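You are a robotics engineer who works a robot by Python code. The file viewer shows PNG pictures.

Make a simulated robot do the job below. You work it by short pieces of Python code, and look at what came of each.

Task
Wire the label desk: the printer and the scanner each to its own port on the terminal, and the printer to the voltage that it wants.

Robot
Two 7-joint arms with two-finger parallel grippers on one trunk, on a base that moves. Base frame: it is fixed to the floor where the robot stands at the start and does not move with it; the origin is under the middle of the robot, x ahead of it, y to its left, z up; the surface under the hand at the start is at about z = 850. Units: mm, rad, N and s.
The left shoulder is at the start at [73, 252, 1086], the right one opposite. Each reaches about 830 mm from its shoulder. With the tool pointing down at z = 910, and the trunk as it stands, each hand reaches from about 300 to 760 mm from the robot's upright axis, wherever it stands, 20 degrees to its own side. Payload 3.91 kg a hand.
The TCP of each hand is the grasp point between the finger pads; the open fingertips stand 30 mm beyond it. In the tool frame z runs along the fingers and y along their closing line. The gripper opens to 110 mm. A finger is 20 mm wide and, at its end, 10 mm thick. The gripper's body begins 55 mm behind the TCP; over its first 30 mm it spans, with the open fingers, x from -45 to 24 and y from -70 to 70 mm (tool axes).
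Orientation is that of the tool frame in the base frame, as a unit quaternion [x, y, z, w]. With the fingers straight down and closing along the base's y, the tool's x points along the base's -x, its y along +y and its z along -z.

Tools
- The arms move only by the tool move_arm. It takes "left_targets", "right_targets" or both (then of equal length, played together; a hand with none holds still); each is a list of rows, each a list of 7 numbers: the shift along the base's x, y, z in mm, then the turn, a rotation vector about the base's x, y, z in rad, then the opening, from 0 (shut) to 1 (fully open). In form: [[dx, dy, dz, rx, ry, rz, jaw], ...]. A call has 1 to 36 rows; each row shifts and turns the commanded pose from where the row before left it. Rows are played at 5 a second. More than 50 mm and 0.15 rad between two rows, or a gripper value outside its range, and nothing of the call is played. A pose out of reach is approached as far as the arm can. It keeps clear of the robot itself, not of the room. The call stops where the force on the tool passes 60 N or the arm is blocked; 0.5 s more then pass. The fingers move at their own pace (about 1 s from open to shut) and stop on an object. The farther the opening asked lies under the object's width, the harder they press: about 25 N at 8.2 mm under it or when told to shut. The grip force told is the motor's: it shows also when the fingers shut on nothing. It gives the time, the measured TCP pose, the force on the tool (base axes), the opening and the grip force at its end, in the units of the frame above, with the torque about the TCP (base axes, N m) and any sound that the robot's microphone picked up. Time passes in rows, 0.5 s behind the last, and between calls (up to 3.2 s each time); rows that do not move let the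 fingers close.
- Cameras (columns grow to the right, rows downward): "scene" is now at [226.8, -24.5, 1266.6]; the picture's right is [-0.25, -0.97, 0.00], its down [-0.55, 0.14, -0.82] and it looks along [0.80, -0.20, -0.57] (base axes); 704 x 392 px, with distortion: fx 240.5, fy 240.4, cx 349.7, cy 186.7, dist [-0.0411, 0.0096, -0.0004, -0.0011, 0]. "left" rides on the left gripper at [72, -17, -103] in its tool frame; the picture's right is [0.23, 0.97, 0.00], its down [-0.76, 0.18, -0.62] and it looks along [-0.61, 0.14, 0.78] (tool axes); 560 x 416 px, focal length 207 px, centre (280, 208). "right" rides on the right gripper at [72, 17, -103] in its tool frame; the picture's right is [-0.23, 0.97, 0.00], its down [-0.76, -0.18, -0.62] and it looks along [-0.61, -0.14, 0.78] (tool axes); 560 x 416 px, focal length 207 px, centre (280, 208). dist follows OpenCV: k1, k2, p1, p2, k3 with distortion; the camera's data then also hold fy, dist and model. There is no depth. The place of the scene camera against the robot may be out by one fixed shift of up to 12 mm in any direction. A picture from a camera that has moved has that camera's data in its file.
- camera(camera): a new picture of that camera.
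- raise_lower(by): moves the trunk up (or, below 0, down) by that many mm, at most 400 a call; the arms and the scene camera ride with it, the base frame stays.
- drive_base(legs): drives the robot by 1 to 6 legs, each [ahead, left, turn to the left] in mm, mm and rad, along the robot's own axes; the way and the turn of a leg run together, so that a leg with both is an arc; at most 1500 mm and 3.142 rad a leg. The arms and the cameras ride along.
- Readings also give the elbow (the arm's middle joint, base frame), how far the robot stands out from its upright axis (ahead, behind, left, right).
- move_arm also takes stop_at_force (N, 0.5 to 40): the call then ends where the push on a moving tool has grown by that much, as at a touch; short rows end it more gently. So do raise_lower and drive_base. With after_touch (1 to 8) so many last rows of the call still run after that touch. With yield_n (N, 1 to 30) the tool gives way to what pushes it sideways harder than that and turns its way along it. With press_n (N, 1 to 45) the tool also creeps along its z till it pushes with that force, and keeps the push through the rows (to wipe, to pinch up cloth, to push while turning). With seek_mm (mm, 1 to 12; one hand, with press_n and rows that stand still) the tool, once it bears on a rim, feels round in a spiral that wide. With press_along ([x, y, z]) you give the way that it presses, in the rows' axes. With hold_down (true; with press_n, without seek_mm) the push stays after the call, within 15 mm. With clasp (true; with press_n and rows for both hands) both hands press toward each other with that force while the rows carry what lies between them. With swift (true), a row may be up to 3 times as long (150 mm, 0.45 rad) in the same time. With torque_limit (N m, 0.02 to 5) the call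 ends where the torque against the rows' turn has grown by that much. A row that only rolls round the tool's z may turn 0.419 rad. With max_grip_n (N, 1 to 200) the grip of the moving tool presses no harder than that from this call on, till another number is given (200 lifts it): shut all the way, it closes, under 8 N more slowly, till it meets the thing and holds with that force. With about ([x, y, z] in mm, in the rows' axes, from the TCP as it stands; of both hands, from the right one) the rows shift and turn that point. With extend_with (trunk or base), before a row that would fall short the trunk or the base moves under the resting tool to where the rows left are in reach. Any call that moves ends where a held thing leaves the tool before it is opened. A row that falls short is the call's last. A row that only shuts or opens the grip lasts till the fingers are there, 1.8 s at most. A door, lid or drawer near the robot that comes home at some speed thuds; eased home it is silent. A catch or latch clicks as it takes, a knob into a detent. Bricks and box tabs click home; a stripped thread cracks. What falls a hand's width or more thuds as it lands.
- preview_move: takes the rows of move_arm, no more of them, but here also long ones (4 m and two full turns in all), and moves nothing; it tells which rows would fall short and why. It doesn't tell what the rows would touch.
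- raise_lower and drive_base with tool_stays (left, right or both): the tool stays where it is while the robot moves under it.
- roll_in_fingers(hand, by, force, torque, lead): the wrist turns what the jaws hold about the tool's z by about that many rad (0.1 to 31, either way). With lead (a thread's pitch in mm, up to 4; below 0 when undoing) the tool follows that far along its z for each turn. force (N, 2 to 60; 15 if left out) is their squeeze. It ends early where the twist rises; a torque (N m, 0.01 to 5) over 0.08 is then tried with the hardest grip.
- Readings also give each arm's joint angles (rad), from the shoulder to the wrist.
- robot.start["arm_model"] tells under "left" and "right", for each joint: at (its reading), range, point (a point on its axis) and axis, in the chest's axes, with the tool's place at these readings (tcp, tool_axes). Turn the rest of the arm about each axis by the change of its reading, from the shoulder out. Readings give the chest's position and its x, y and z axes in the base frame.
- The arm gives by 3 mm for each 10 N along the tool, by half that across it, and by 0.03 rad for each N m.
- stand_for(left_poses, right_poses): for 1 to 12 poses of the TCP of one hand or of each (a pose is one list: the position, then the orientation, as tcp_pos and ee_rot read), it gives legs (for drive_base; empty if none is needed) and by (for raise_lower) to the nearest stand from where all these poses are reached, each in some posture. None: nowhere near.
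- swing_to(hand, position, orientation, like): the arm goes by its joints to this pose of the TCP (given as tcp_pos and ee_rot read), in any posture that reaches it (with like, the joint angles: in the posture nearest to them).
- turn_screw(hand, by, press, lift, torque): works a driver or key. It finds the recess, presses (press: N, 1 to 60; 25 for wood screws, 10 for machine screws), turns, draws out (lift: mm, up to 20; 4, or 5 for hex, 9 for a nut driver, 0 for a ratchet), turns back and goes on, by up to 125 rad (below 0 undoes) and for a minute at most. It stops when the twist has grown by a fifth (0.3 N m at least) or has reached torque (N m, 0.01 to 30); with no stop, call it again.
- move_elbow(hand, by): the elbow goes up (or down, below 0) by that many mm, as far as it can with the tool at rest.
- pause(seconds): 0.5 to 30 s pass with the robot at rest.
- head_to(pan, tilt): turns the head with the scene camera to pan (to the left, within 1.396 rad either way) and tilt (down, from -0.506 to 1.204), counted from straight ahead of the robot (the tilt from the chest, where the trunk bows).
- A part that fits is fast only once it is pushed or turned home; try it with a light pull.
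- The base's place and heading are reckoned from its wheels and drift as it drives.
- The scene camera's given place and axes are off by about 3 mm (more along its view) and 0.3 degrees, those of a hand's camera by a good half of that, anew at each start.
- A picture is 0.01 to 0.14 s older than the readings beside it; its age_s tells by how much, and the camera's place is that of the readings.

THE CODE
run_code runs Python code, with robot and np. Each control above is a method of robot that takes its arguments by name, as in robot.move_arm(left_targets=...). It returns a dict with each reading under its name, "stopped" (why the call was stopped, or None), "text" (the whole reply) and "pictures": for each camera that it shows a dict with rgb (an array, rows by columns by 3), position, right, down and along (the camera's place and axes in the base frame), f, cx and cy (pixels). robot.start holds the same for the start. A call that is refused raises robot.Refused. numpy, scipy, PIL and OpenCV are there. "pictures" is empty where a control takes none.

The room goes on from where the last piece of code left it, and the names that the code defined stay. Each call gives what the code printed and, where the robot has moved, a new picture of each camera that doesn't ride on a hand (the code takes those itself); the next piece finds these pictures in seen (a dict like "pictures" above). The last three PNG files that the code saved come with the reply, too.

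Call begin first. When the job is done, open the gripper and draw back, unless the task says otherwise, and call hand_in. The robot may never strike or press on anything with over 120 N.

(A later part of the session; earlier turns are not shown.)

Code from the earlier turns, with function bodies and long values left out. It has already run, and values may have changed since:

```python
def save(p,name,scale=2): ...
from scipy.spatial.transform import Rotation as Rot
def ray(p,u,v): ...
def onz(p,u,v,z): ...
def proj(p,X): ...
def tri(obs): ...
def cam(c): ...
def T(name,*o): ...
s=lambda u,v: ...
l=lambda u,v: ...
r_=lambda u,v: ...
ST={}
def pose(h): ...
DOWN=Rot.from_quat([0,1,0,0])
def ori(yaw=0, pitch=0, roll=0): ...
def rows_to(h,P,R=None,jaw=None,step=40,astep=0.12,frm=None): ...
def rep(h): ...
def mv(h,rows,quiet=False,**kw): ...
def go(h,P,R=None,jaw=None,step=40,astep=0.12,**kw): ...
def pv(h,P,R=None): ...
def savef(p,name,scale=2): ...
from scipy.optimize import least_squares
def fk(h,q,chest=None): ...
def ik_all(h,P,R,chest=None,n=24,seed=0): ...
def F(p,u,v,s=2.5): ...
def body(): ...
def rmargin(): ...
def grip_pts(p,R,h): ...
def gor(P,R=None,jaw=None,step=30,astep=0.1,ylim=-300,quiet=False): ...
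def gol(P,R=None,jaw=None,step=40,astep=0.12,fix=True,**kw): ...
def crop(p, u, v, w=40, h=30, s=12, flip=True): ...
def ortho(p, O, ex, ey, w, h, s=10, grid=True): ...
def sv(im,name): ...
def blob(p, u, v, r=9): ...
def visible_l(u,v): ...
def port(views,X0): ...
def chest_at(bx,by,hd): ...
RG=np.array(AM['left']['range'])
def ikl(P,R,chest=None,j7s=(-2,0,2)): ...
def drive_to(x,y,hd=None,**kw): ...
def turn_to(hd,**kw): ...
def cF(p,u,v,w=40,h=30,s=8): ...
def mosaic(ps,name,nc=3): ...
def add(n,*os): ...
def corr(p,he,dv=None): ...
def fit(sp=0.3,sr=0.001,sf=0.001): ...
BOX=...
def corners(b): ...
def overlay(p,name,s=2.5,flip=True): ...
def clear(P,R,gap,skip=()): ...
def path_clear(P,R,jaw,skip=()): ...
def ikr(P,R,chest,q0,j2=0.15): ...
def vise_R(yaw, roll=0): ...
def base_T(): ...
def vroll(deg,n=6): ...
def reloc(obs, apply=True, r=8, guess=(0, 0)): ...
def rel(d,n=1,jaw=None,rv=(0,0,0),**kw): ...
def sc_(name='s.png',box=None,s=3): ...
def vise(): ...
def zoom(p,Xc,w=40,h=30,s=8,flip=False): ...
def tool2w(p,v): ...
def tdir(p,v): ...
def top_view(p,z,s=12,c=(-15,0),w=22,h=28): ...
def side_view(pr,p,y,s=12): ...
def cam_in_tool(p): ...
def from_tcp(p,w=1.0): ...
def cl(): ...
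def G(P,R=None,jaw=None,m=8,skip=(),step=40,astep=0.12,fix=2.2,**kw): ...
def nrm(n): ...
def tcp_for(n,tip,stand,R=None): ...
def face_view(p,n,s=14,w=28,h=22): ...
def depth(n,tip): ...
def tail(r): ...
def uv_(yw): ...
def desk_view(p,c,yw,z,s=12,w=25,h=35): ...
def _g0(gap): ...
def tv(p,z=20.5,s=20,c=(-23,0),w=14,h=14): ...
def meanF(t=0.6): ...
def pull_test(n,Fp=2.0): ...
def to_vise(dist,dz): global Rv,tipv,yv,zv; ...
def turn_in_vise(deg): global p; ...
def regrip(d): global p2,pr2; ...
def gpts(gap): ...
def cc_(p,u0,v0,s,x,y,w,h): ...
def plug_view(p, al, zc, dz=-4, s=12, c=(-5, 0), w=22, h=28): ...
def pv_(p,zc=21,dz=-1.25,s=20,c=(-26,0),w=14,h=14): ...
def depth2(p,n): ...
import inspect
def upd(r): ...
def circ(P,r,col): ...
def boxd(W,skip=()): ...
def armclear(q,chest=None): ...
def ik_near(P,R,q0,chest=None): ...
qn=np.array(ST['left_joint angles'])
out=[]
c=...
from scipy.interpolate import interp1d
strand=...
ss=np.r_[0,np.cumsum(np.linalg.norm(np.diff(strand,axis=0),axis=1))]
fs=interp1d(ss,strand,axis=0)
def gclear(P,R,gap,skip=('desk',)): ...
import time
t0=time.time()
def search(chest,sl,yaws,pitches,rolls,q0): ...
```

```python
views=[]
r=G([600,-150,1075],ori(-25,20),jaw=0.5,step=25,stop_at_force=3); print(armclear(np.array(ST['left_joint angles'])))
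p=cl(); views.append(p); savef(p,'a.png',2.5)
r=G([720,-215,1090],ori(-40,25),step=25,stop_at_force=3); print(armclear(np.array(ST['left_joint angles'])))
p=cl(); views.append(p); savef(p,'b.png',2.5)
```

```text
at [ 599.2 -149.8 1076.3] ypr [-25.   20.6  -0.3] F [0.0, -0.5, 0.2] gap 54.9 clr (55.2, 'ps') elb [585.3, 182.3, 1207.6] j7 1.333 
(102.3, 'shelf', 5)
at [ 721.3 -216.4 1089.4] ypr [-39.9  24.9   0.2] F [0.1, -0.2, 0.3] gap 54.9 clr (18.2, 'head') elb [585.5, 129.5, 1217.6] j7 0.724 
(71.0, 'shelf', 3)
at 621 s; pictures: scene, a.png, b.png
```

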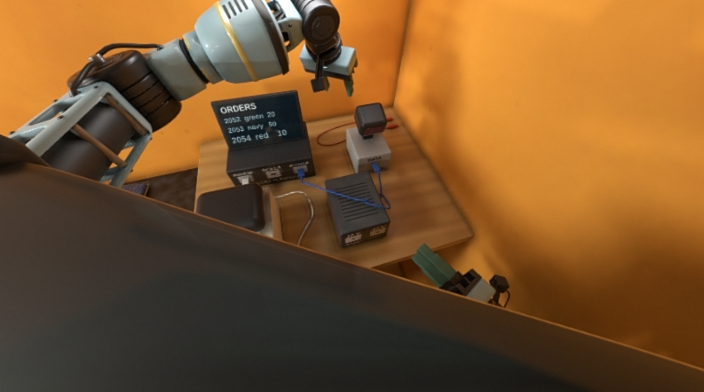

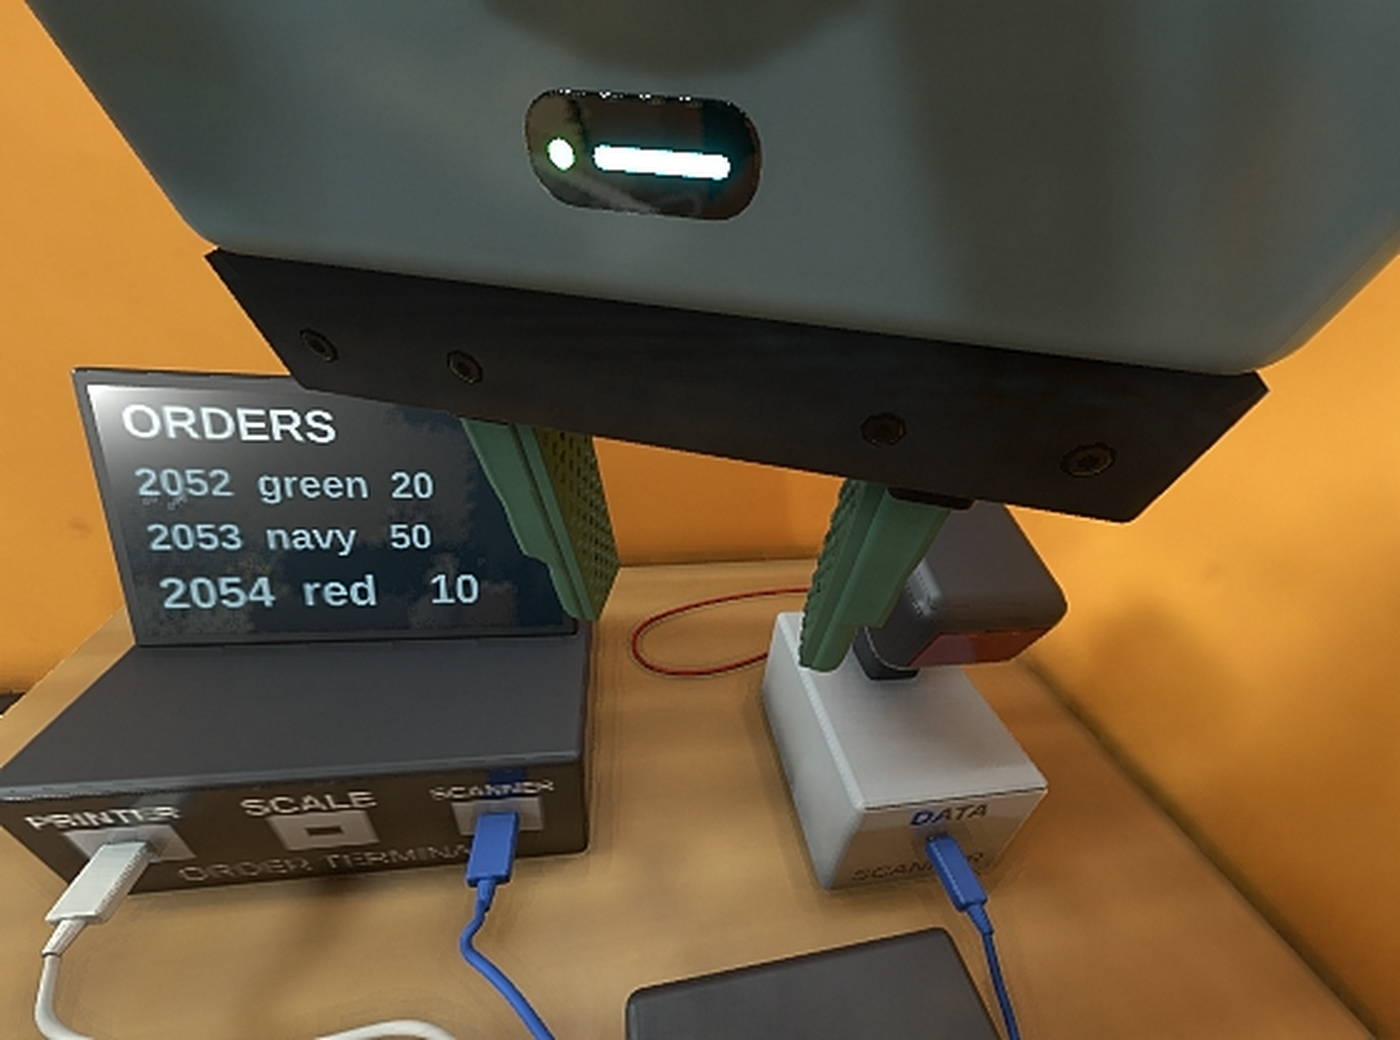

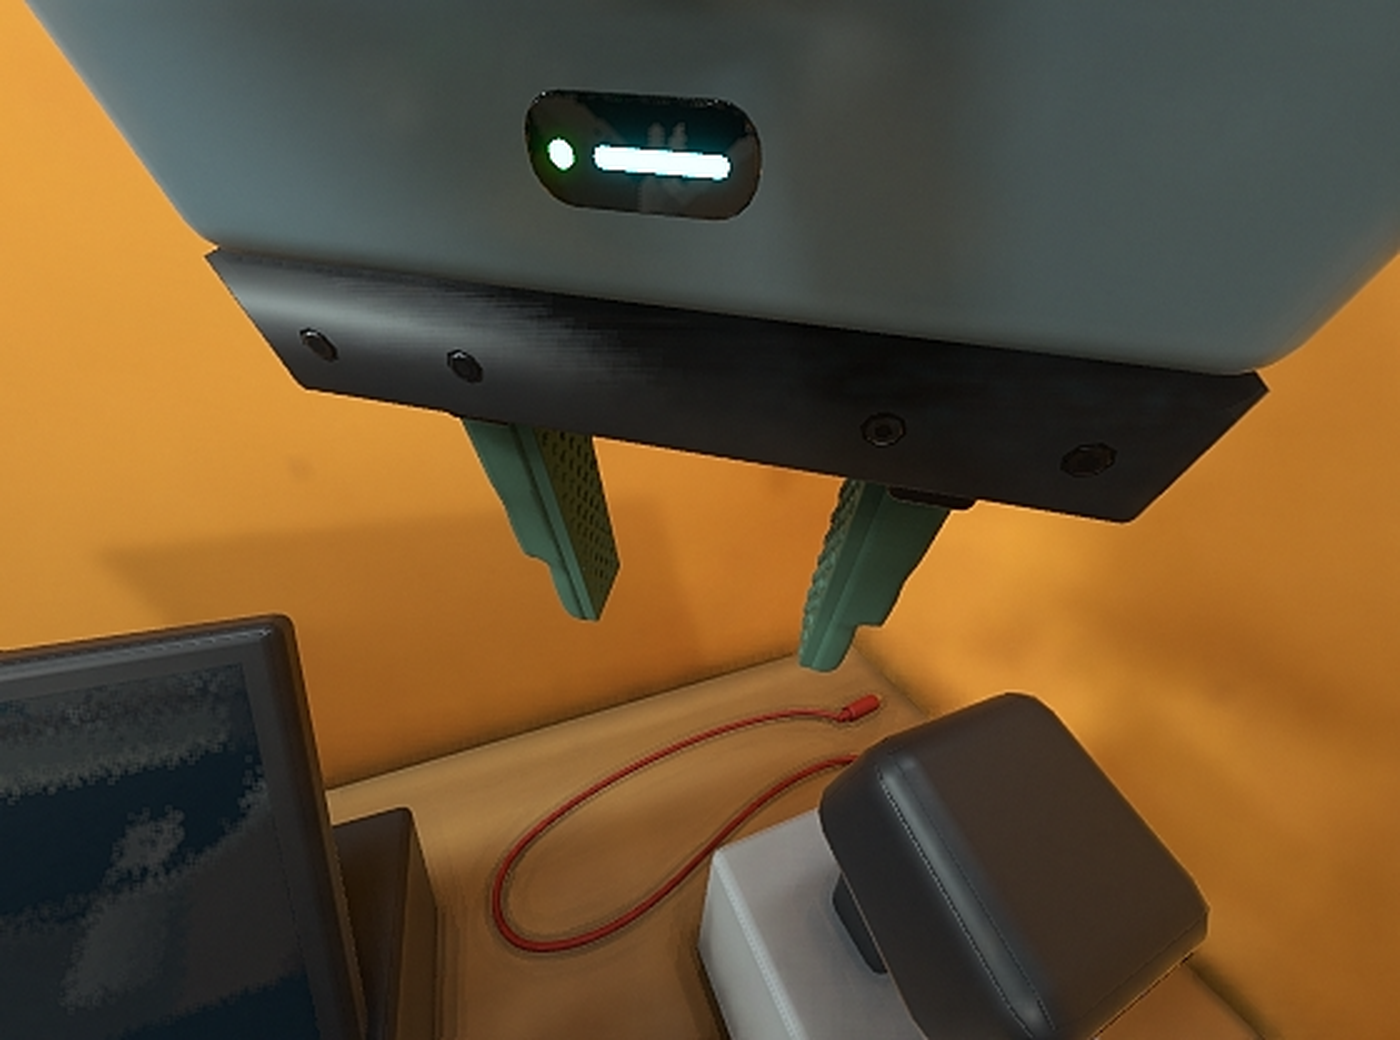

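```python
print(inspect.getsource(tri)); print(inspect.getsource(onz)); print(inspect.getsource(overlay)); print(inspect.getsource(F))
A,B=views; ps=seen['scene']
def Z(p,u,v,z): return onz(p,*F(p,u,v),z).round(1)
print('cable',[Z(B,*uv,852.2)[:2].tolist() for uv in [(850,761),(810,769),(760,802),(710,848),(660,893),(610,928),(570,944),(540,947),(515,938),(499,915),(498,885),(520,848),(580,799),(660,755),(750,720),(810,713),(840,717),(878,702)]])
print('term rear top',Z(B,411,809,936),'term rear bottom',Z(B,437,905,850.3),'term front bottom',Z(A,588,851,850.3),'front top',Z(A,582,755,936),'screen foot',Z(A,578,633,936),Z(A,136,645,936))
print('scn rear-left top',Z(B,715,851,930),Z(A,777,616,930),'bottom',Z(B,699,947,850.3),Z(A,763,690,850.3),'front-left top',Z(A,862,810,930),'front right top',Z(A,1046,787,930))
print('desk back edge',Z(B,335,790,850.3),Z(B,790,655,850.3))
c=crop(ps,320,125,100,50,7); sv(c,'a.png')
```

```text
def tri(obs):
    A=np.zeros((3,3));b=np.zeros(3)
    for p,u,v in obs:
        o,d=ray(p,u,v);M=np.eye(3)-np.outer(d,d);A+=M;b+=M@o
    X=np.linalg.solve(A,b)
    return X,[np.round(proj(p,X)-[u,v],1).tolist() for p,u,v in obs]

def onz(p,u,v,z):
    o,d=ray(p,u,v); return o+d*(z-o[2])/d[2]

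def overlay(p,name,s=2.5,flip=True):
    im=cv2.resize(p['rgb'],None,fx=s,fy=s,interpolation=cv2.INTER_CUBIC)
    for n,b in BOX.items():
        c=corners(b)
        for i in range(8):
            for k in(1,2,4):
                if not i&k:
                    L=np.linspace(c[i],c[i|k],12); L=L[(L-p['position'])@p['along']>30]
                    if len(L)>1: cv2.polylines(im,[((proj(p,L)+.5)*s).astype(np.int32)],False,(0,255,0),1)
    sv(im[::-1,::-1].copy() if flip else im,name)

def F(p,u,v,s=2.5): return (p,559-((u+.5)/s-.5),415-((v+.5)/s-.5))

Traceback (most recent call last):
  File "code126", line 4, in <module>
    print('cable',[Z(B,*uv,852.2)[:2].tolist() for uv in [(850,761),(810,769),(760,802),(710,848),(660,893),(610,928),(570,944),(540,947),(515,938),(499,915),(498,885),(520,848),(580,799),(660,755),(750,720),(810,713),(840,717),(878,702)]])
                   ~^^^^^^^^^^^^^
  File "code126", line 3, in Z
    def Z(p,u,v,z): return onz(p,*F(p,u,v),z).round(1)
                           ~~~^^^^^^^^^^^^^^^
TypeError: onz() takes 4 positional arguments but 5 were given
at 621 s; pictures: none, as the robot has not moved
```

```python
def Z(p,u,v,z): return onz(*F(p,u,v),z).round(1)
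print('cable',[Z(B,*uv,852.2)[:2].tolist() for uv in [(850,761),(810,769),(760,802),(710,848),(660,893),(610,928),(570,944),(540,947),(515,938),(499,915),(498,885),(520,848),(580,799),(660,755),(750,720),(810,713),(840,717),(878,702)]])
print('term rear top',Z(B,411,809,936),'term rear bottom',Z(B,437,905,850.3),'term front bottom',Z(A,588,851,850.3),'front top',Z(A,582,755,936),'screen foot',Z(A,578,633,936),Z(A,136,645,936))
print('scn rear-left top',Z(B,715,851,930),Z(A,777,616,930),'bottom',Z(B,699,947,850.3),Z(A,763,690,850.3),'front-left top',Z(A,862,810,930),'front right top',Z(A,1046,787,930))
print('desk back edge',Z(B,335,790,850.3),Z(B,790,655,850.3))
c=crop(ps,320,125,100,50,7); sv(c,'a.png'); overlay(B,'b.png')
```

```text
cable [[781.2, -389.1], [787.6, -359.0], [781.7, -314.5], [770.1, -272.3], [760.7, -237.0], [756.8, -208.2], [758.6, -188.7], [763.5, -175.6], [772.2, -165.7], [785.4, -160.5], [799.7, -162.2], [814.1, -175.9], [828.8, -213.9], [837.8, -270.9], [838.7, -343.6], [826.3, -389.8], [814.1, -409.0], [813.6, -448.0]]
term rear top [ 797.1 -134.1  936. ] term rear bottom [ 803.8 -133.6  850.3] term front bottom [ 646.5 -119.5  850.3] front top [ 644.9 -119.   936. ] screen foot [ 721.2 -118.9  936. ] [740.3  95.7 936. ]
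scn rear-left top [ 731.6 -244.6  930. ] [ 726.9 -241.4  930. ] bottom [ 731.4 -245.1  850.3] [ 735.  -247.4  850.3] front-left top [ 603.7 -236.4  930. ] front right top [ 598.7 -329.1  930. ]
desk back edge [893.9 -84.9 850.3] [ 886.2 -415.9  850.3]
at 621 s; pictures: a.png, b.png
```

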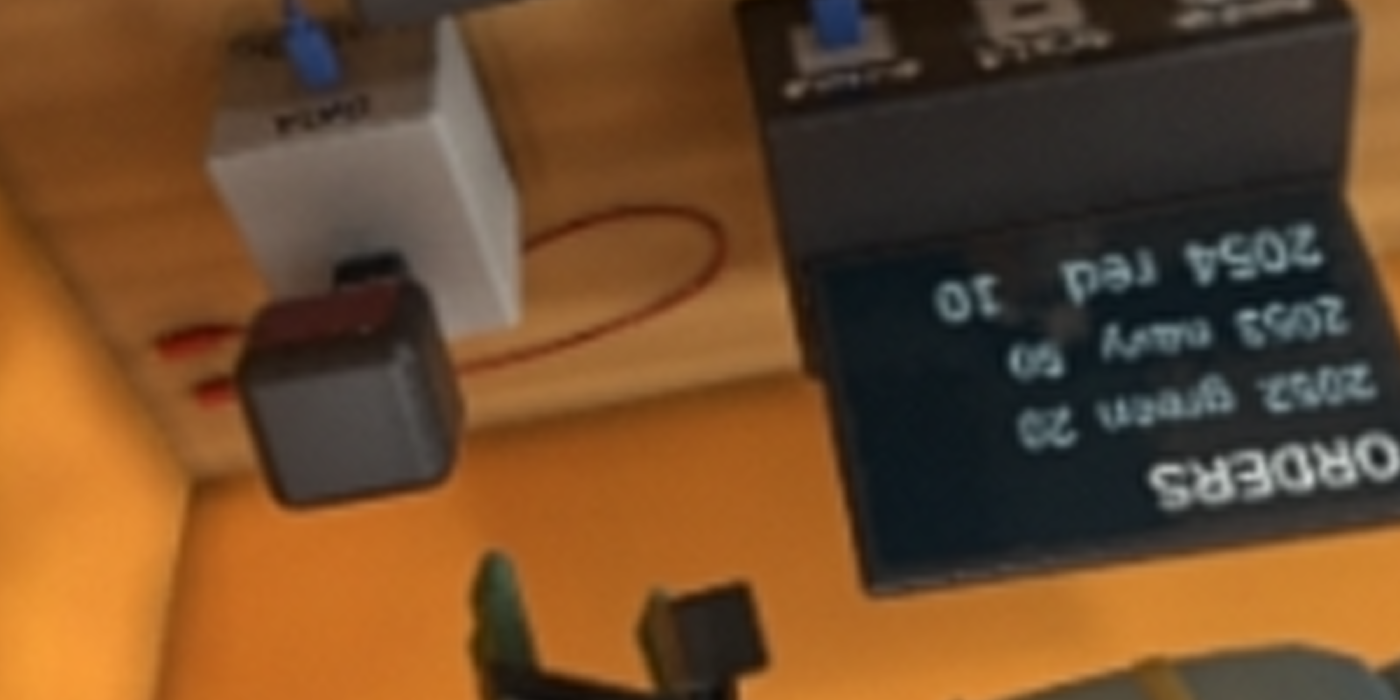

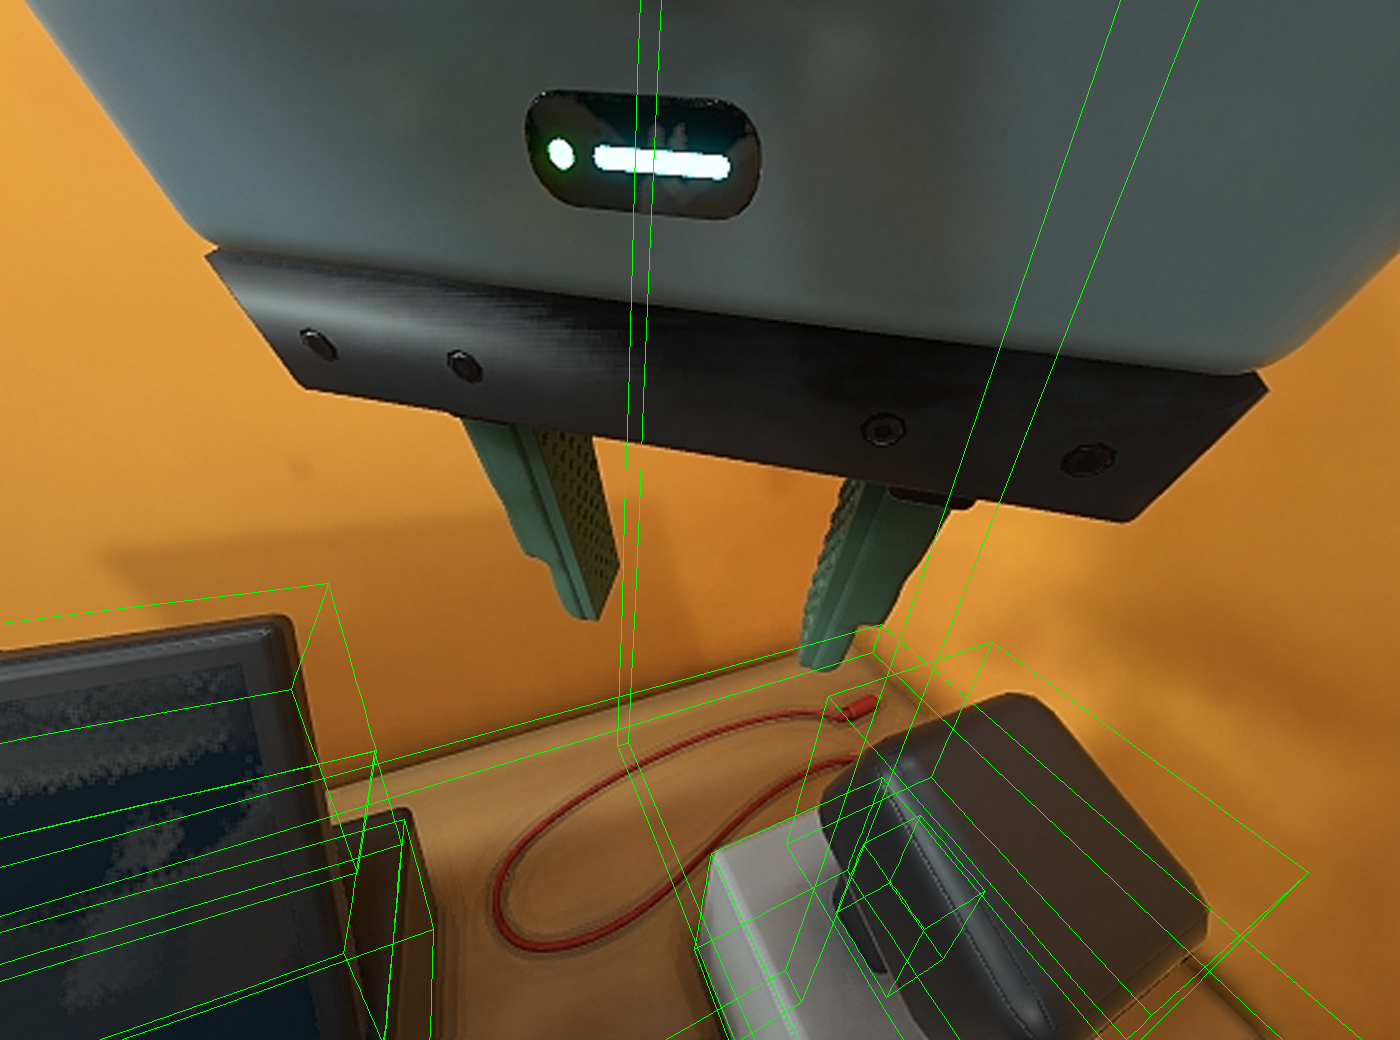

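```python
o,yw,d,w,z0,z1=BOX['term']; ax,lf=uv_(yw); o3=np.r_[o,0]
def on_side(p,u,v,off):
    oo,dd=ray(*F(p,u,v)); t=(off-(oo-o3)@lf)/(dd@lf); X=oo+dd*t; return np.round([(X-o3)@ax,X[2]],1)
for off in (2,5,8): print(off,'top',on_side(B,290,617,off),'edge',on_side(B,325,780,off),on_side(B,366,1035,off),'foot',on_side(A,578,633,off))
print(tri([F(B,285,617),(ps,295.2,90.6)]))
print(tri([F(A,75,369),(ps,211.5,101.5)]))
print(np.unique(gpts(20).round(0),axis=0).tolist())
```

```text
2 top [ 114.4 1067. ] edge [ 103.3 1022.3] [ 75.2 950. ] foot [ 38.8 972.5]
5 top [ 122.8 1061.3] edge [ 110.9 1013.7] [ 81.  936.6] foot [ 67.8 944.5]
8 top [ 131.1 1055.7] edge [ 118.5 1005.1] [ 86.7 923.2] foot [ 96.7 916.6]
(array([ 787.76, -117.52, 1049.81]), [[0.6, 2.1], [0.2, 0.6]])
(array([ 788.22,   93.51, 1062.59]), [[-1.5, 2.3], [-0.1, 1.2]])
[[-64.0, 9.0, -190.0], [-61.0, -23.0, -190.0], [-52.0, 39.0, -190.0], [-49.0, 7.0, -240.0], [-49.0, 7.0, -160.0], [-47.0, -18.0, -240.0], [-47.0, -18.0, -160.0], [-45.0, -28.0, -70.0], [-45.0, -28.0, -50.0], [-45.0, -16.0, -95.0], [-45.0, -16.0, -85.0], [-45.0, -16.0, -55.0], [-45.0, 0.0, -95.0], [-45.0, 0.0, -85.0], [-45.0, 0.0, -70.0], [-45.0, 0.0, -55.0], [-45.0, 0.0, -50.0], [-45.0, 6.0, -130.0], [-45.0, 16.0, -95.0], [-45.0, 16.0, -85.0], [-45.0, 16.0, -55.0], [-45.0, 28.0, -70.0], [-45.0, 28.0, -50.0], [-42.0, -49.0, -190.0], [-42.0, -16.0, -130.0], [-40.0, 30.0, -240.0], [-40.0, 30.0, -160.0], [-36.0, 27.0, -130.0], [-33.0, -38.0, -240.0], [-33.0, -38.0, -160.0], [-29.0, -34.0, -130.0], [-27.0, -63.0, -112.0], [-27.0, -63.0, -85.0], [-27.0, -63.0, -55.0], [-27.0, -60.0, -130.0], [-27.0, -47.0, -112.0], [-27.0, -47.0, -85.0], [-27.0, -47.0, -55.0], [-27.0, -32.0, -112.0], [-27.0, -32.0, -85.0], [-27.0, -32.0, -55.0], [-27.0, 0.0, -130.0],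 [-27.0, 32.0, -112.0], [-27.0, 32.0, -85.0], [-27.0, 32.0, -55.0], [-27.0, 47.0, -112.0], [-27.0, 47.0, -85.0], [-27.0, 47.0, -55.0], [-27.0, 59.0, -190.0], [-27.0, 60.0, -130.0], [-27.0, 63.0, -112.0], [-27.0, 63.0, -85.0], [-27.0, 63.0, -55.0], [-22.0, -63.0, -112.0], [-22.0, -63.0, -85.0], [-22.0, -63.0, -55.0], [-22.0, -47.0, -112.0], [-22.0, -47.0, -85.0], [-22.0, -47.0, -55.0], [-22.0, -32.0, -112.0], [-22.0, -32.0, -85.0], [-22.0, -32.0, -55.0], [-22.0, -16.0, -112.0], [-22.0, -16.0, -85.0], [-22.0, -16.0, -55.0], [-22.0, 0.0, -112.0], [-22.0, 0.0, -85.0], [-22.0, 0.0, -55.0], [-22.0, 16.0, -112.0], [-22.0, 16.0, -85.0], [-22.0, 16.0, -55.0], [-22.0, 32.0, -112.0], [-22.0, 32.0, -85.0], [-22.0, 32.0, -55.0], [-22.0, 47.0, -112.0], [-22.0, 47.0, -85.0], [-22.0, 47.0, -55.0], [-22.0, 63.0, -112.0], [-22.0, 63.0, -85.0], [-22.0, 63.0, -55.0], [-21.0, 45.0, -240.0], [-21.0, 45.0, -160.0], [-19.0, 41.0, -130.0], [-14.0, -64.0, -190.0], [-11.0, -49.0, -240.0], [-11.0, -49.0, -160.0], [-10.0, -27.0, -55.0], [-10.0, -27.0, -42.0], [-10.0, -25.0, -30.0], [-10.0, -25.0, -20.0], [-10.0, -25.0, -10.0], [-10.0, -25.0, 3.0], [-10.0, -20.0, 10.0], [-10.0, -20.0, 20.0], [-10.0, -20.0, 30.0], [-10.0, -10.0, -55.0], [-10.0, -10.0, -42.0], [-10.0, -10.0, -30.0], [-10.0, -10.0, -20.0], [-10.0, -10.0, -10.0], [-10.0, -10.0, 3.0], [-10.0, -10.0, 10.0], [-10.0, -10.0, 20.0], [-10.0, -10.0, 30.0], [-10.0, 10.0, -55.0], [-10.0, 10.0, -42.0], [-10.0, 10.0, -30.0], [-10.0, 10.0, -20.0], [-10.0, 10.0, -10.0], [-10.0, 10.0, 3.0], [-10.0, 10.0, 10.0], [-10.0, 10.0, 20.0], [-10.0, 10.0, 30.0], [-10.0, 20.0, 10.0], [-10.0, 20.0, 20.0], [-10.0, 20.0, 30.0], [-10.0, 25.0, -30.0], [-10.0, 25.0, -20.0], [-10.0, 25.0, -10.0], [-10.0, 25.0, 3.0], [-10.0, 27.0, -55.0], [-10.0, 27.0, -42.0], [-9.0, -44.0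, -130.0], [0.0, -63.0, -112.0], [0.0, -63.0, -85.0], [0.0, -63.0, -55.0], [0.0, -47.0, -112.0], [0.0, -47.0, -85.0], [0.0, -47.0, -55.0], [0.0, -32.0, -112.0], [0.0, -32.0, -85.0], [0.0, -32.0, -55.0], [0.0, -27.0, -55.0], [0.0, -27.0, -42.0], [0.0, -25.0, -30.0], [0.0, -25.0, -20.0], [0.0, -25.0, -10.0], [0.0, -25.0, 3.0], [0.0, -20.0, 10.0], [0.0, -20.0, 20.0], [0.0, -20.0, 30.0], [0.0, -16.0, -112.0], [0.0, -16.0, -85.0], [0.0, -16.0, -55.0], [0.0, -10.0, -55.0], [0.0, -10.0, -42.0], [0.0, -10.0, -30.0], [0.0, -10.0, -20.0], [0.0, -10.0, -10.0], [0.0, -10.0, 3.0], [0.0, -10.0, 10.0], [0.0, -10.0, 20.0], [0.0, -10.0, 30.0], [0.0, 0.0, -112.0], [0.0, 0.0, -85.0], [0.0, 0.0, -55.0], [0.0, 10.0, -55.0], [0.0, 10.0, -42.0], [0.0, 10.0, -30.0], [0.0, 10.0, -20.0], [0.0, 10.0, -10.0], [0.0, 10.0, 3.0], [0.0, 10.0, 10.0], [0.0, 10.0, 20.0], [0.0, 10.0, 30.0], [0.0, 16.0, -112.0], [0.0, 16.0, -85.0], [0.0, 16.0, -55.0], [0.0, 20.0, 10.0], [0.0, 20.0, 20.0], [0.0, 20.0, 30.0], [0.0, 25.0, -30.0], [0.0, 25.0, -20.0], [0.0, 25.0, -10.0], [0.0, 25.0, 3.0], [0.0, 27.0, -55.0], [0.0, 27.0, -42.0], [0.0, 32.0, -112.0], [0.0, 32.0, -85.0], [0.0, 32.0, -55.0], [0.0, 47.0, -112.0], [0.0, 47.0, -85.0], [0.0, 47.0, -55.0], [0.0, 63.0, -112.0], [0.0, 63.0, -85.0], [0.0, 63.0, -55.0], [3.0, 45.0, -130.0], [4.0, 50.0, -240.0], [4.0, 50.0, -160.0], [5.0, 65.0, -190.0], [10.0, -27.0, -55.0], [10.0, -27.0, -42.0], [10.0, -25.0, -30.0], [10.0, -25.0, -20.0], [10.0, -25.0, -10.0], [10.0, -25.0, 3.0], [10.0, -20.0, 10.0], [10.0, -20.0, 20.0], [10.0, -20.0, 30.0], [10.0, -10.0, -55.0], [10.0, -10.0, -42.0], [10.0, -10.0, -30.0], [10.0, -10.0, -20.0], [10.0, -10.0, -10.0], [10.0, -10.0, 3.0], [10.0, -10.0, 10.0], [10.0, -10.0, 20.0], [10.0, -10.0, 30.0], [10.0, 10.0, -55.0], [10.0, 10.0, -42.0], [10.0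, 10.0, -30.0], [10.0, 10.0, -20.0], [10.0, 10.0, -10.0], [10.0, 10.0, 3.0], [10.0, 10.0, 10.0], [10.0, 10.0, 20.0], [10.0, 10.0, 30.0], [10.0, 20.0, 10.0], [10.0, 20.0, 20.0], [10.0, 20.0, 30.0], [10.0, 25.0, -30.0], [10.0, 25.0, -20.0], [10.0, 25.0, -10.0], [10.0, 25.0, 3.0], [10.0, 27.0, -55.0], [10.0, 27.0, -42.0], [13.0, -43.0, -130.0], [14.0, -48.0, -240.0], [14.0, -48.0, -160.0], [18.0, -62.0, -190.0], [24.0, -63.0, -112.0], [24.0, -63.0, -85.0], [24.0, -63.0, -55.0], [24.0, -47.0, -112.0], [24.0, -47.0, -85.0], [24.0, -47.0, -55.0], [24.0, -32.0, -112.0], [24.0, -32.0, -85.0], [24.0, -32.0, -55.0], [24.0, -16.0, -112.0], [24.0, -16.0, -85.0], [24.0, -16.0, -55.0], [24.0, 0.0, -112.0], [24.0, 0.0, -85.0], [24.0, 0.0, -55.0], [24.0, 16.0, -112.0], [24.0, 16.0, -85.0], [24.0, 16.0, -55.0], [24.0, 32.0, -112.0], [24.0, 32.0, -85.0], [24.0, 32.0, -55.0], [24.0, 38.0, -130.0], [24.0, 47.0, -112.0], [24.0, 47.0, -85.0], [24.0, 47.0, -55.0], [24.0, 63.0, -112.0], [24.0, 63.0, -85.0], [24.0, 63.0, -55.0], [27.0, 42.0, -240.0], [27.0, 42.0, -160.0], [32.0, -32.0, -130.0], [35.0, -35.0, -240.0], [35.0, -35.0, -160.0], [35.0, 55.0, -190.0], [39.0, 22.0, -130.0], [43.0, -13.0, -130.0], [44.0, 24.0, -240.0], [44.0, 24.0, -160.0], [45.0, 0.0, -130.0], [46.0, -46.0, -190.0], [48.0, -14.0, -240.0], [48.0, -14.0, -160.0], [50.0, 0.0, -240.0], [50.0, 0.0, -160.0], [57.0, 31.0, -190.0], [60.0, -37.0, -112.0], [60.0, -17.0, -112.0], [60.0, 3.0, -112.0], [62.0, -18.0, -190.0], [65.0, 0.0, -190.0], [82.0, -37.0, -138.0], [82.0, -17.0, -138.0], [82.0, 3.0, -138.0], [84.0, -37.0, -92.0], [84.0, -17.0, -92.0], [84.0, 3.0, -92.0], [105.0, -37.0, -118.0], [105.0, -17.0, -118.0], [105.0, 3.0, -118.0]]
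at 621 s; pictures: none, as the robot has not moved
```

```python
del BOX['screen'],BOX['screen2']
for i,(za,zb,xa,xb) in enumerate([(936,970,70,106),(970,1000,85,119),(1000,1030,97,132),(1030,1064,109,152)]):
    BOX['scr%d'%i]=((o3+ax*xa+lf*3)[:2].tolist(),yw,xb-xa,218,za,zb)
BOX['term']=(o,yw,155,224,850,936)
strand=np.array([[799.7,-162.2],[785.4,-160.5],[772.2,-165.7],[763.5,-175.6],[758.6,-188.7],[756.8,-208.2],[760.7,-237.0],[770.1,-272.3],[781.7,-314.5],[787.6,-359.0],[781.2,-389.1]])
ss=np.r_[0,np.cumsum(np.linalg.norm(np.diff(strand,axis=0),axis=1))]; fs=interp1d(ss,strand,axis=0,fill_value='extrapolate')
GP=np.unique(gpts(20).round(0),axis=0); NEAR=['term','scr0','scr1','scr2','scr3','scn','head','neck','wallB']
SK=[k for k in BOX if k not in NEAR]
def allclear(q,chest):
    tcp,Rt,pts=fk('left',q,chest); a=np.cross(pts[5]-pts[4],pts[6]-pts[5]); a/=np.linalg.norm(a)+1e-9
    S=[(pts[3],68),(pts[4],48),(pts[4]+(pts[5]-pts[4])*.3,56),(pts[4]+(pts[5]-pts[4])*.55,66),(pts[4]+(pts[5]-pts[4])*.8,48),(pts[5]+a*25,44),(pts[5]-a*25,44),(pts[6],42)]
    W=np.vstack([[s for s,_ in S],tcp+Rt.apply(GP[GP[:,2]>-135])]); rr=np.r_[[r for _,r in S],np.zeros(len(W)-len(S))]
    D=boxd(W,SK); return tcp,Rt,pts,{k:((v-rr)[:8].min(),(v-rr)[8:].min()) for k,v in D.items()}
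def opt(chest,s0,yw0,rollmax=7,angmax=35):
    R=ori(yw0,10,4); e,m,q0=ik_near(np.array([*fs(s0),883]),R,np.array([1.35,.35,-1.5,.8,1.1,-1.2,0]),chest)
    def res(x):
        q,s=x[:7],x[7]*100; tcp,Rt,pts,D=allclear(q,chest); tip=tcp+Rt.apply([0,0,30]); ty=Rt.apply([0,1,0]); tx=Rt.apply([1,0,0])
        d=fs(s+3)-fs(s-3); d/=np.linalg.norm(d)
        c=np.array(list(D.values())); c[:,0]-=6
        return np.r_[5*(tip-[*fs(s),852+10*abs(tx[2])]),20*max(0,np.degrees(np.arcsin(abs(ty[2])))-rollmax),5*max(0,np.degrees(np.arcsin(abs(ty[:2]@d)))-angmax),np.exp(np.clip((25-c.ravel())/10,-9,6)),100*np.maximum(0,0.35-np.minimum(q-RG[:,0],RG[:,1]-q))]
    x=least_squares(res,np.r_[q0,s0/100],max_nfev=60).x; q=x[:7]; tcp,Rt,pts,D=allclear(q,chest); E=(Rt*DOWN.inv()).as_euler('yxz',degrees=True)
    print('tip',(tcp+Rt.apply([0,0,30])).round(0),'ypr',np.round([E[2],-E[0],E[1]],0),'elbow',pts[3].round(0),'q',q.round(2),sorted([(round(float(v[i]),0),k,'AG'[i]) for k,v in D.items() for i in(0,1)])[:5]); return q
ch=chest_at(105,-38,-35.7); t0=time.time()
for s0,yw0 in [(20,-20),(45,-45),(80,-60),(120,-60),(170,-80)]: opt(ch,s0,yw0)
print(time.time()-t0)
```

```text
tip [ 774. -166.  852.] ypr [-9.  4.  7.] elbow [ 529.   -4. 1164.] q [ 1.44  0.17 -1.78  0.33  1.58 -1.27  0.68] [(-2.0, 'scr1', 'G'), (-0.0, 'scr2', 'G'), (2.0, 'scr0', 'G'), (2.0, 'scr3', 'A'), (4.0, 'term', 'G')]
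tip [ 757. -210.  854.] ypr [-63.  10.   7.] elbow [ 563.   53. 1190.] q [ 1.53  0.36 -1.92  0.85  1.57 -0.97  0.07] [(3.0, 'scn', 'G'), (6.0, 'head', 'G'), (11.0, 'scr3', 'A'), (14.0, 'scr0', 'G'), (18.0, 'head', 'A')]
tip [ 757. -210.  854.] ypr [-63.  10.   7.] elbow [ 563.   53. 1190.] q [ 1.53  0.36 -1.92  0.85  1.57 -0.98  0.07] [(3.0, 'scn', 'G'), (6.0, 'head', 'G'), (11.0, 'scr3', 'A'), (14.0, 'scr0', 'G'), (18.0, 'head', 'A')]
tip [ 768. -266.  855.] ypr [-62.  18.  -4.] elbow [ 527.   -2. 1155.] q [ 1.38  0.17 -1.5   0.36  1.6  -0.99 -0.31] [(1.0, 'scn', 'G'), (2.0, 'head', 'G'), (6.0, 'scr3', 'A'), (8.0, 'head', 'A'), (13.0, 'scr0', 'G')]
tip [ 764. -248.  855.] ypr [-54.  13.  -5.] elbow [ 526.   -3. 1155.] q [ 1.38  0.16 -1.39  0.35  1.47 -1.1  -0.17] [(2.0, 'head', 'G'), (3.0, 'scn', 'G'), (6.0, 'scr3', 'A'), (12.0, 'head', 'A'), (17.0, 'scr2', 'A')]
5.397724628448486
at 621 s; pictures: none, as the robot has not moved
```

```python
qq=opt(ch,80,-60,rollmax=3,angmax=38)
def show(q,chest=None):
    tcp,Rt,pts,D=allclear(q,chest); return sorted([(round(float(v[i]),0),k,'AG'[i]) for k,v in D.items() for i in(0,1)])[:5],pts[3].round(0)
for (ty,yw_,pt,rl) in [(-212,-60,10,3),(-215,-58,10,2),(-212,-55,9,3),(-218,-60,12,3),(-208,-55,8,3)]:
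    R=ori(yw_,pt,rl); P=np.array([757.3,ty,853.2])-R.apply([0,0,30]); print(ty,yw_,pt,rl,P.round(1))
    for dz in (0,40,80,130):
        e,m,q=ik_near(P+[0,0,dz],R,qq,ch); print('    ',dz,round(e,1),round(m,2),*show(q,ch))
```

```text
tip [ 757. -208.  854.] ypr [-58.   8.   3.] elbow [ 550.   50. 1148.] q [ 1.34  0.34 -1.41  0.73  1.26 -1.2   0.02] [(2.0, 'head', 'G'), (7.0, 'scn', 'G'), (7.0, 'scr3', 'A'), (14.0, 'scr0', 'G'), (16.0, 'head', 'A')]
-212 -60 10 3 [ 753.4 -208.3  882.7]
     0 0.0 0.73 [(3.0, 'head', 'G'), (4.0, 'scr3', 'A'), (7.0, 'scn', 'G'), (11.0, 'scr0', 'G'), (17.0, 'scr2', 'A')] [ 551.   56. 1146.]
     40 0.0 0.76 [(0.0, 'head', 'G'), (14.0, 'scn', 'G'), (15.0, 'scr3', 'G'), (17.0, 'scr2', 'G'), (24.0, 'neck', 'G')] [ 562.   69. 1163.]
     80 0.0 0.69 [(0.0, 'head', 'G'), (17.0, 'scr3', 'G'), (18.0, 'scn', 'G'), (26.0, 'scr2', 'G'), (34.0, 'scr3', 'A')] [ 569.   78. 1181.]
     130 0.0 0.57 [(21.0, 'scr3', 'G'), (25.0, 'head', 'G'), (44.0, 'scr2', 'G'), (57.0, 'scn', 'G'), (63.0, 'scr1', 'G')] [ 573.   82. 1197.]
-215 -58 10 2 [ 753.7 -211.1  882.7]
     0 0.0 0.7 [(1.0, 'head', 'G'), (5.0, 'scr3', 'A'), (6.0, 'scn', 'G'), (14.0, 'scr0', 'G'), (17.0, 'head', 'A')] [ 550.   51. 1146.]
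     40 0.0 0.76 [(-1.0, 'head', 'G'), (11.0, 'scn', 'G'), (16.0, 'scr3', 'G'), (17.0, 'scr2', 'G'), (23.0, 'neck', 'G')] [ 560.   65. 1163.]
     80 0.0 0.69 [(0.0, 'head', 'G'), (17.0, 'scn', 'G'), (17.0, 'scr3', 'G'), (26.0, 'scr2', 'G'), (36.0, 'scr3', 'A')] [ 568.   74. 1181.]
     130 0.0 0.57 [(23.0, 'scr3', 'G'), (26.0, 'head', 'G'), (44.0, 'scr2', 'G'), (56.0, 'scn', 'G'), (65.0, 'scr1', 'G')] [ 572.   78. 1196.]
-212 -55 9 3 [ 753.3 -209.   882.8]
     0 0.0 0.7 [(-2.0, 'head', 'G'), (4.0, 'scn', 'G'), (10.0, 'scr3', 'A'), (13.0, 'head', 'A'), (17.0, 'scr2', 'G')] [ 549.   49. 1147.]
     40 0.0 0.74 [(-2.0, 'head', 'G'), (13.0, 'scn', 'G'), (15.0, 'scr3', 'G'), (16.0, 'scr2', 'G'), (23.0, 'neck', 'G')] [ 560.   62. 1164.]
     80 0.0 0.67 [(2.0, 'head', 'G'), (18.0, 'scr3', 'G'), (19.0, 'scn', 'G'), (23.0, 'scr2', 'G'), (35.0, 'scr1', 'G')] [ 567.   71. 1182.]
     130 0.0 0.54 [(21.0, 'scr3', 'G'), (25.0, 'head', 'G'), (43.0, 'scr2', 'G'), (56.0, 'scn', 'G'), (62.0, 'scr1', 'G')] [ 571.   75. 1195.]
-218 -60 12 3 [ 752.9 -213.4  882.5]
     0 0.0 0.76 [(2.0, 'head', 'G'), (4.0, 'scr3', 'A'), (5.0, 'scn', 'G'), (14.0, 'scr0', 'G'), (17.0, 'scr2', 'A')] [ 552.   60. 1144.]
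     40 0.0 0.79 [(-2.0, 'head', 'G'), (9.0, 'scn', 'G'), (17.0, 'scr3', 'G'), (18.0, 'scr2', 'G'), (21.0, 'neck', 'G')] [ 562.   73. 1162.]
     80 0.0 0.71 [(-2.0, 'head', 'G'), (15.0, 'scn', 'G'), (18.0, 'scr3', 'G'), (27.0, 'scr2', 'G'), (35.0, 'scr3', 'A')] [ 569.   81. 1178.]
     130 0.0 0.6 [(25.0, 'head', 'G'), (25.0, 'scr3', 'G'), (45.0, 'scr2', 'G'), (55.0, 'scn', 'G'), (65.0, 'scr3', 'A')] [ 574.   85. 1195.]
-208 -55 8 3 [ 753.6 -205.5  882.9]
     0 0.0 0.68 [(-0.0, 'head', 'G'), (6.0, 'scn', 'G'), (8.0, 'scr3', 'A'), (14.0, 'head', 'A'), (15.0, 'scr2', 'G')] [ 549.   48. 1148.]
     40 0.0 0.72 [(-0.0, 'head', 'G'), (13.0, 'scr3', 'G'), (14.0, 'scr2', 'G'), (16.0, 'scn', 'G'), (26.0, 'neck', 'G')] [ 560.   62. 1165.]
     80 0.0 0.64 [(3.0, 'head', 'G'), (15.0, 'scr3', 'G'), (20.0, 'scr2', 'G'), (21.0, 'scn', 'G'), (34.0, 'scr1', 'G')] [ 567.   70. 1181.]
     130 0.0 0.52 [(18.0, 'scr3', 'G'), (25.0, 'head', 'G'), (42.0, 'scr2', 'G'), (58.0, 'scn', 'G'), (59.0, 'scr1', 'G')] [ 571.   75. 1195.]
at 621 s; pictures: none, as the robot has not moved
```

```python
def ik_elb(P,R,zel,q0,chest):
    def res(q):
        p,Rr,pts=fk('left',q,chest); return np.r_[(p-P),300*(Rr*R.inv()).as_rotvec(),0.3*(pts[3][2]-zel),0.1*(q-q0)]
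    s_=least_squares(res,q0,bounds=(RG[:,0],RG[:,1]),max_nfev=40); return np.linalg.norm(s_.fun[:6]),np.minimum(s_.x-RG[:,0],RG[:,1]-s_.x).min(),s_.x
R=ori(-62,10,3); P=np.array([757.3,-208,853.2])-R.apply([0,0,30])
for zel in (1150,1190,1220,1250,1270):
    e,m,q=ik_elb(P,R,zel,qq,ch); print(zel,round(e,1),round(m,2),q.round(2),*show(q,ch))
print('hook'); GP=np.unique(gpts(0).round(0),axis=0); out=[]
for tip in [(772,-182),(770,-192),(768,-202)]:
  for yw_ in (-100,-90,-80,-70):
    for pt in (-8,0,8,15):
      for rl in (10,18,26,34):
        R=ori(yw_,pt,rl); P=np.array([*tip,855.0])-R.apply([0,0,30])
        W=P+R.apply(GP[GP[:,2]>-135]); c=min(v.min() for v in boxd(W,SK).values())
        if c<3: continue
        e,m,q=ik_near(P,R,qq,ch)
        if e<1 and m>.3: s=show(q,ch); out.append((s[0][0][0],tip,yw_,pt,rl,s[0][:4]))
out.sort(key=lambda o:-o[0])
for x in out[:10]: print(x)
GP=np.unique(gpts(20).round(0),axis=0)
```

```text
1150 0.0 0.75 [ 1.35  0.37 -1.46  0.79  1.3  -1.15 -0.03] [(-1.0, 'scr3', 'A'), (7.0, 'scn', 'G'), (8.0, 'head', 'G'), (8.0, 'scr0', 'G'), (15.0, 'scr2', 'A')] [ 555.   62. 1150.]
1190 0.0 0.62 [ 1.53  0.35 -1.94  0.79  1.71 -0.97 -0.01] [(-1.0, 'scr3', 'A'), (7.0, 'scn', 'G'), (8.0, 'head', 'G'), (8.0, 'scr0', 'G'), (15.0, 'scr2', 'A')] [ 562.   50. 1190.]
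1220 0.0 0.22 [ 1.65  0.28 -2.34  0.79  2.11 -0.83 -0.08] [(-2.0, 'scr3', 'A'), (7.0, 'scn', 'G'), (8.0, 'head', 'G'), (8.0, 'scr0', 'G'), (14.0, 'scr2', 'A')] [ 559.   29. 1220.]
1250 1.9 0.0 [ 1.72  0.22 -2.57  0.81  2.36 -0.75 -0.14] [(-4.0, 'scr3', 'A'), (8.0, 'head', 'G'), (8.0, 'scn', 'G'), (10.0, 'scr0', 'G'), (13.0, 'scr2', 'A')] [ 554.   16. 1236.]
1270 4.1 0.0 [ 1.73  0.22 -2.57  0.83  2.34 -0.74 -0.13] [(-4.0, 'scr3', 'A'), (9.0, 'head', 'G'), (10.0, 'scn', 'G'), (11.0, 'scr0', 'G'), (13.0, 'scr2', 'G')] [ 555.   17. 1239.]
hook
(8.0, (772, -182), -70, 8, 18, [(8.0, 'scr0', 'G'), (9.0, 'scr2', 'G'), (11.0, 'scn', 'G'), (11.0, 'term', 'G')])
(4.0, (772, -182), -80, 0, 26, [(4.0, 'scn', 'G'), (5.0, 'head', 'A'), (8.0, 'scr0', 'G'), (12.0, 'term', 'G')])
(4.0, (772, -182), -70, 0, 10, [(4.0, 'scr1', 'G'), (6.0, 'scr0', 'G'), (8.0, 'scn', 'G'), (9.0, 'head', 'A')])
(-2.0, (772, -182), -70, 0, 18, [(-2.0, 'head', 'A'), (4.0, 'scn', 'G'), (5.0, 'scr0', 'G'), (9.0, 'head', 'G')])
at 621 s; pictures: none, as the robot has not moved
```

```python
for st in [(105,-38,-35.7),(-85,25,0),(-60,0,-10),(-40,0,-15),(-20,-10,-20)]:
    c=chest_at(*st); s=''
    for nm,P,R in [('PS',[372,-214,916],ori(-2,0)),('PS-',[350,-214,916],ori(-2,0)),('PP',[362,136,916],ori(-4,0)),('PP-',[340,137,916],ori(-4,0)),('lane',[450,-70,882],ori(-90,0)),('rl',[420,-330,882],ori(-45,0)),('pstop',[450,-170,962],ori(-45,0))]:
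        e,m,q=ikl(np.array(P,float),R,c); s+=f' {nm}: e{e:.0f} m{m:.2f} j2 {q[1]:.2f} j4 {q[3]:.2f} j7 {q[6]:.1f} |'
    print(st,s)
```

```text
(105, -38, -35.7)  PS: e0 m0.35 j2 0.30 j4 1.90 j7 2.1 | PS-: e0 m0.34 j2 0.27 j4 1.92 j7 2.2 | PP: e63 m0.00 j2 1.12 j4 2.51 j7 1.5 | PP-: e75 m0.00 j2 0.95 j4 2.51 j7 1.4 | lane: e0 m0.35 j2 0.78 j4 2.16 j7 0.3 | rl: e0 m0.41 j2 0.01 j4 1.27 j7 1.0 | pstop: e0 m0.35 j2 0.53 j4 1.99 j7 1.3 |
(-85, 25, 0)  PS: e59 m0.00 j2 -0.40 j4 0.76 j7 1.1 | PS-: e51 m0.00 j2 -0.40 j4 0.81 j7 1.2 | PP: e0 m0.36 j2 0.44 j4 1.61 j7 1.0 | PP-: e0 m0.35 j2 0.48 j4 1.70 j7 1.0 | lane: e15 m0.00 j2 -0.40 j4 0.31 j7 -0.8 | rl: e170 m0.00 j2 -0.40 j4 0.77 j7 0.4 | pstop: e59 m0.00 j2 -0.40 j4 0.56 j7 0.2 |
(-60, 0, -10)  PS: e0 m0.09 j2 -0.31 j4 0.75 j7 1.2 | PS-: e0 m0.13 j2 -0.27 j4 0.89 j7 1.3 | PP: e0 m0.37 j2 0.76 j4 1.92 j7 1.1 | PP-: e0 m0.36 j2 0.78 j4 2.00 j7 1.2 | lane: e0 m0.48 j2 0.08 j4 1.01 j7 -0.5 | rl: e99 m0.00 j2 -0.40 j4 0.59 j7 0.4 | pstop: e0 m0.14 j2 -0.27 j4 0.59 j7 0.3 |
(-40, 0, -15)  PS: e0 m0.25 j2 -0.15 j4 1.02 j7 1.4 | PS-: e0 m0.27 j2 -0.13 j4 1.11 j7 1.5 | PP: e0 m0.39 j2 0.89 j4 2.07 j7 1.3 | PP-: e0 m0.37 j2 0.91 j4 2.14 j7 1.3 | lane: e0 m0.56 j2 0.24 j4 1.25 j7 -0.3 | rl: e71 m0.00 j2 -0.40 j4 0.53 j7 0.4 | pstop: e0 m0.34 j2 -0.06 j4 0.95 j7 0.4 |
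(-20, -10, -20)  PS: e0 m0.39 j2 -0.00 j4 1.26 j7 1.5 | PS-: e0 m0.36 j2 -0.01 j4 1.33 j7 1.6 | PP: e0 m0.30 j2 1.05 j4 2.22 j7 1.3 | PP-: e0 m0.23 j2 1.06 j4 2.28 j7 1.4 | lane: e0 m0.54 j2 0.41 j4 1.47 j7 -0.2 | rl: e37 m0.00 j2 -0.40 j4 0.45 j7 0.4 | pstop: e0 m0.37 j2 0.13 j4 1.24 j7 0.6 |
at 621 s; pictures: none, as the robot has not moved
```

```python
def now(): print('   room',*show(np.array(ST['left_joint angles'])))
Rg=ori(-62,9.5,2.5); Pg=np.array([757.3,-208,852.9])-Rg.apply([0,0,30]); print(Pg)
r=G(Pg+[0,0,200],Rg,jaw=0.19,step=20,stop_at_force=3); now()
r=G(Pg+[0,0,130],Rg,step=12,stop_at_force=2.5); now()
p=cl(); savef(p,'a.png',2.5); sc_(box=(220,0,460,200),s=5)
```

```text
[ 753.84 -204.23  882.46]
at [ 754.1 -205.6 1082.3] ypr [-62.5   9.5   2.3] F [-0.3, 0.3, 0.0] gap 21.0 clr (17.2, 'head') elb [577.1, 88.9, 1232.8] j7 0.049 
   room [(49.0, 'head', 'G'), (60.0, 'scr3', 'G'), (68.0, 'scr2', 'G'), (70.0, 'wallB', 'G'), (84.0, 'scr1', 'G')] [ 579.   85. 1234.]
at [ 754.8 -205.7 1011.7] ypr [-61.9   9.6   2.3] F [-0.8, -0.4, 0.3] gap 21.0 clr (18.5, 'scr3') elb [578.3, 86.3, 1202.2] j7 0.052 
   room [(18.0, 'scr3', 'G'), (26.0, 'head', 'G'), (43.0, 'scr2', 'G'), (57.0, 'scn', 'G'), (59.0, 'scr1', 'G')] [ 576.   86. 1203.]
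at 628 s; pictures: scene, a.png, s.png
```

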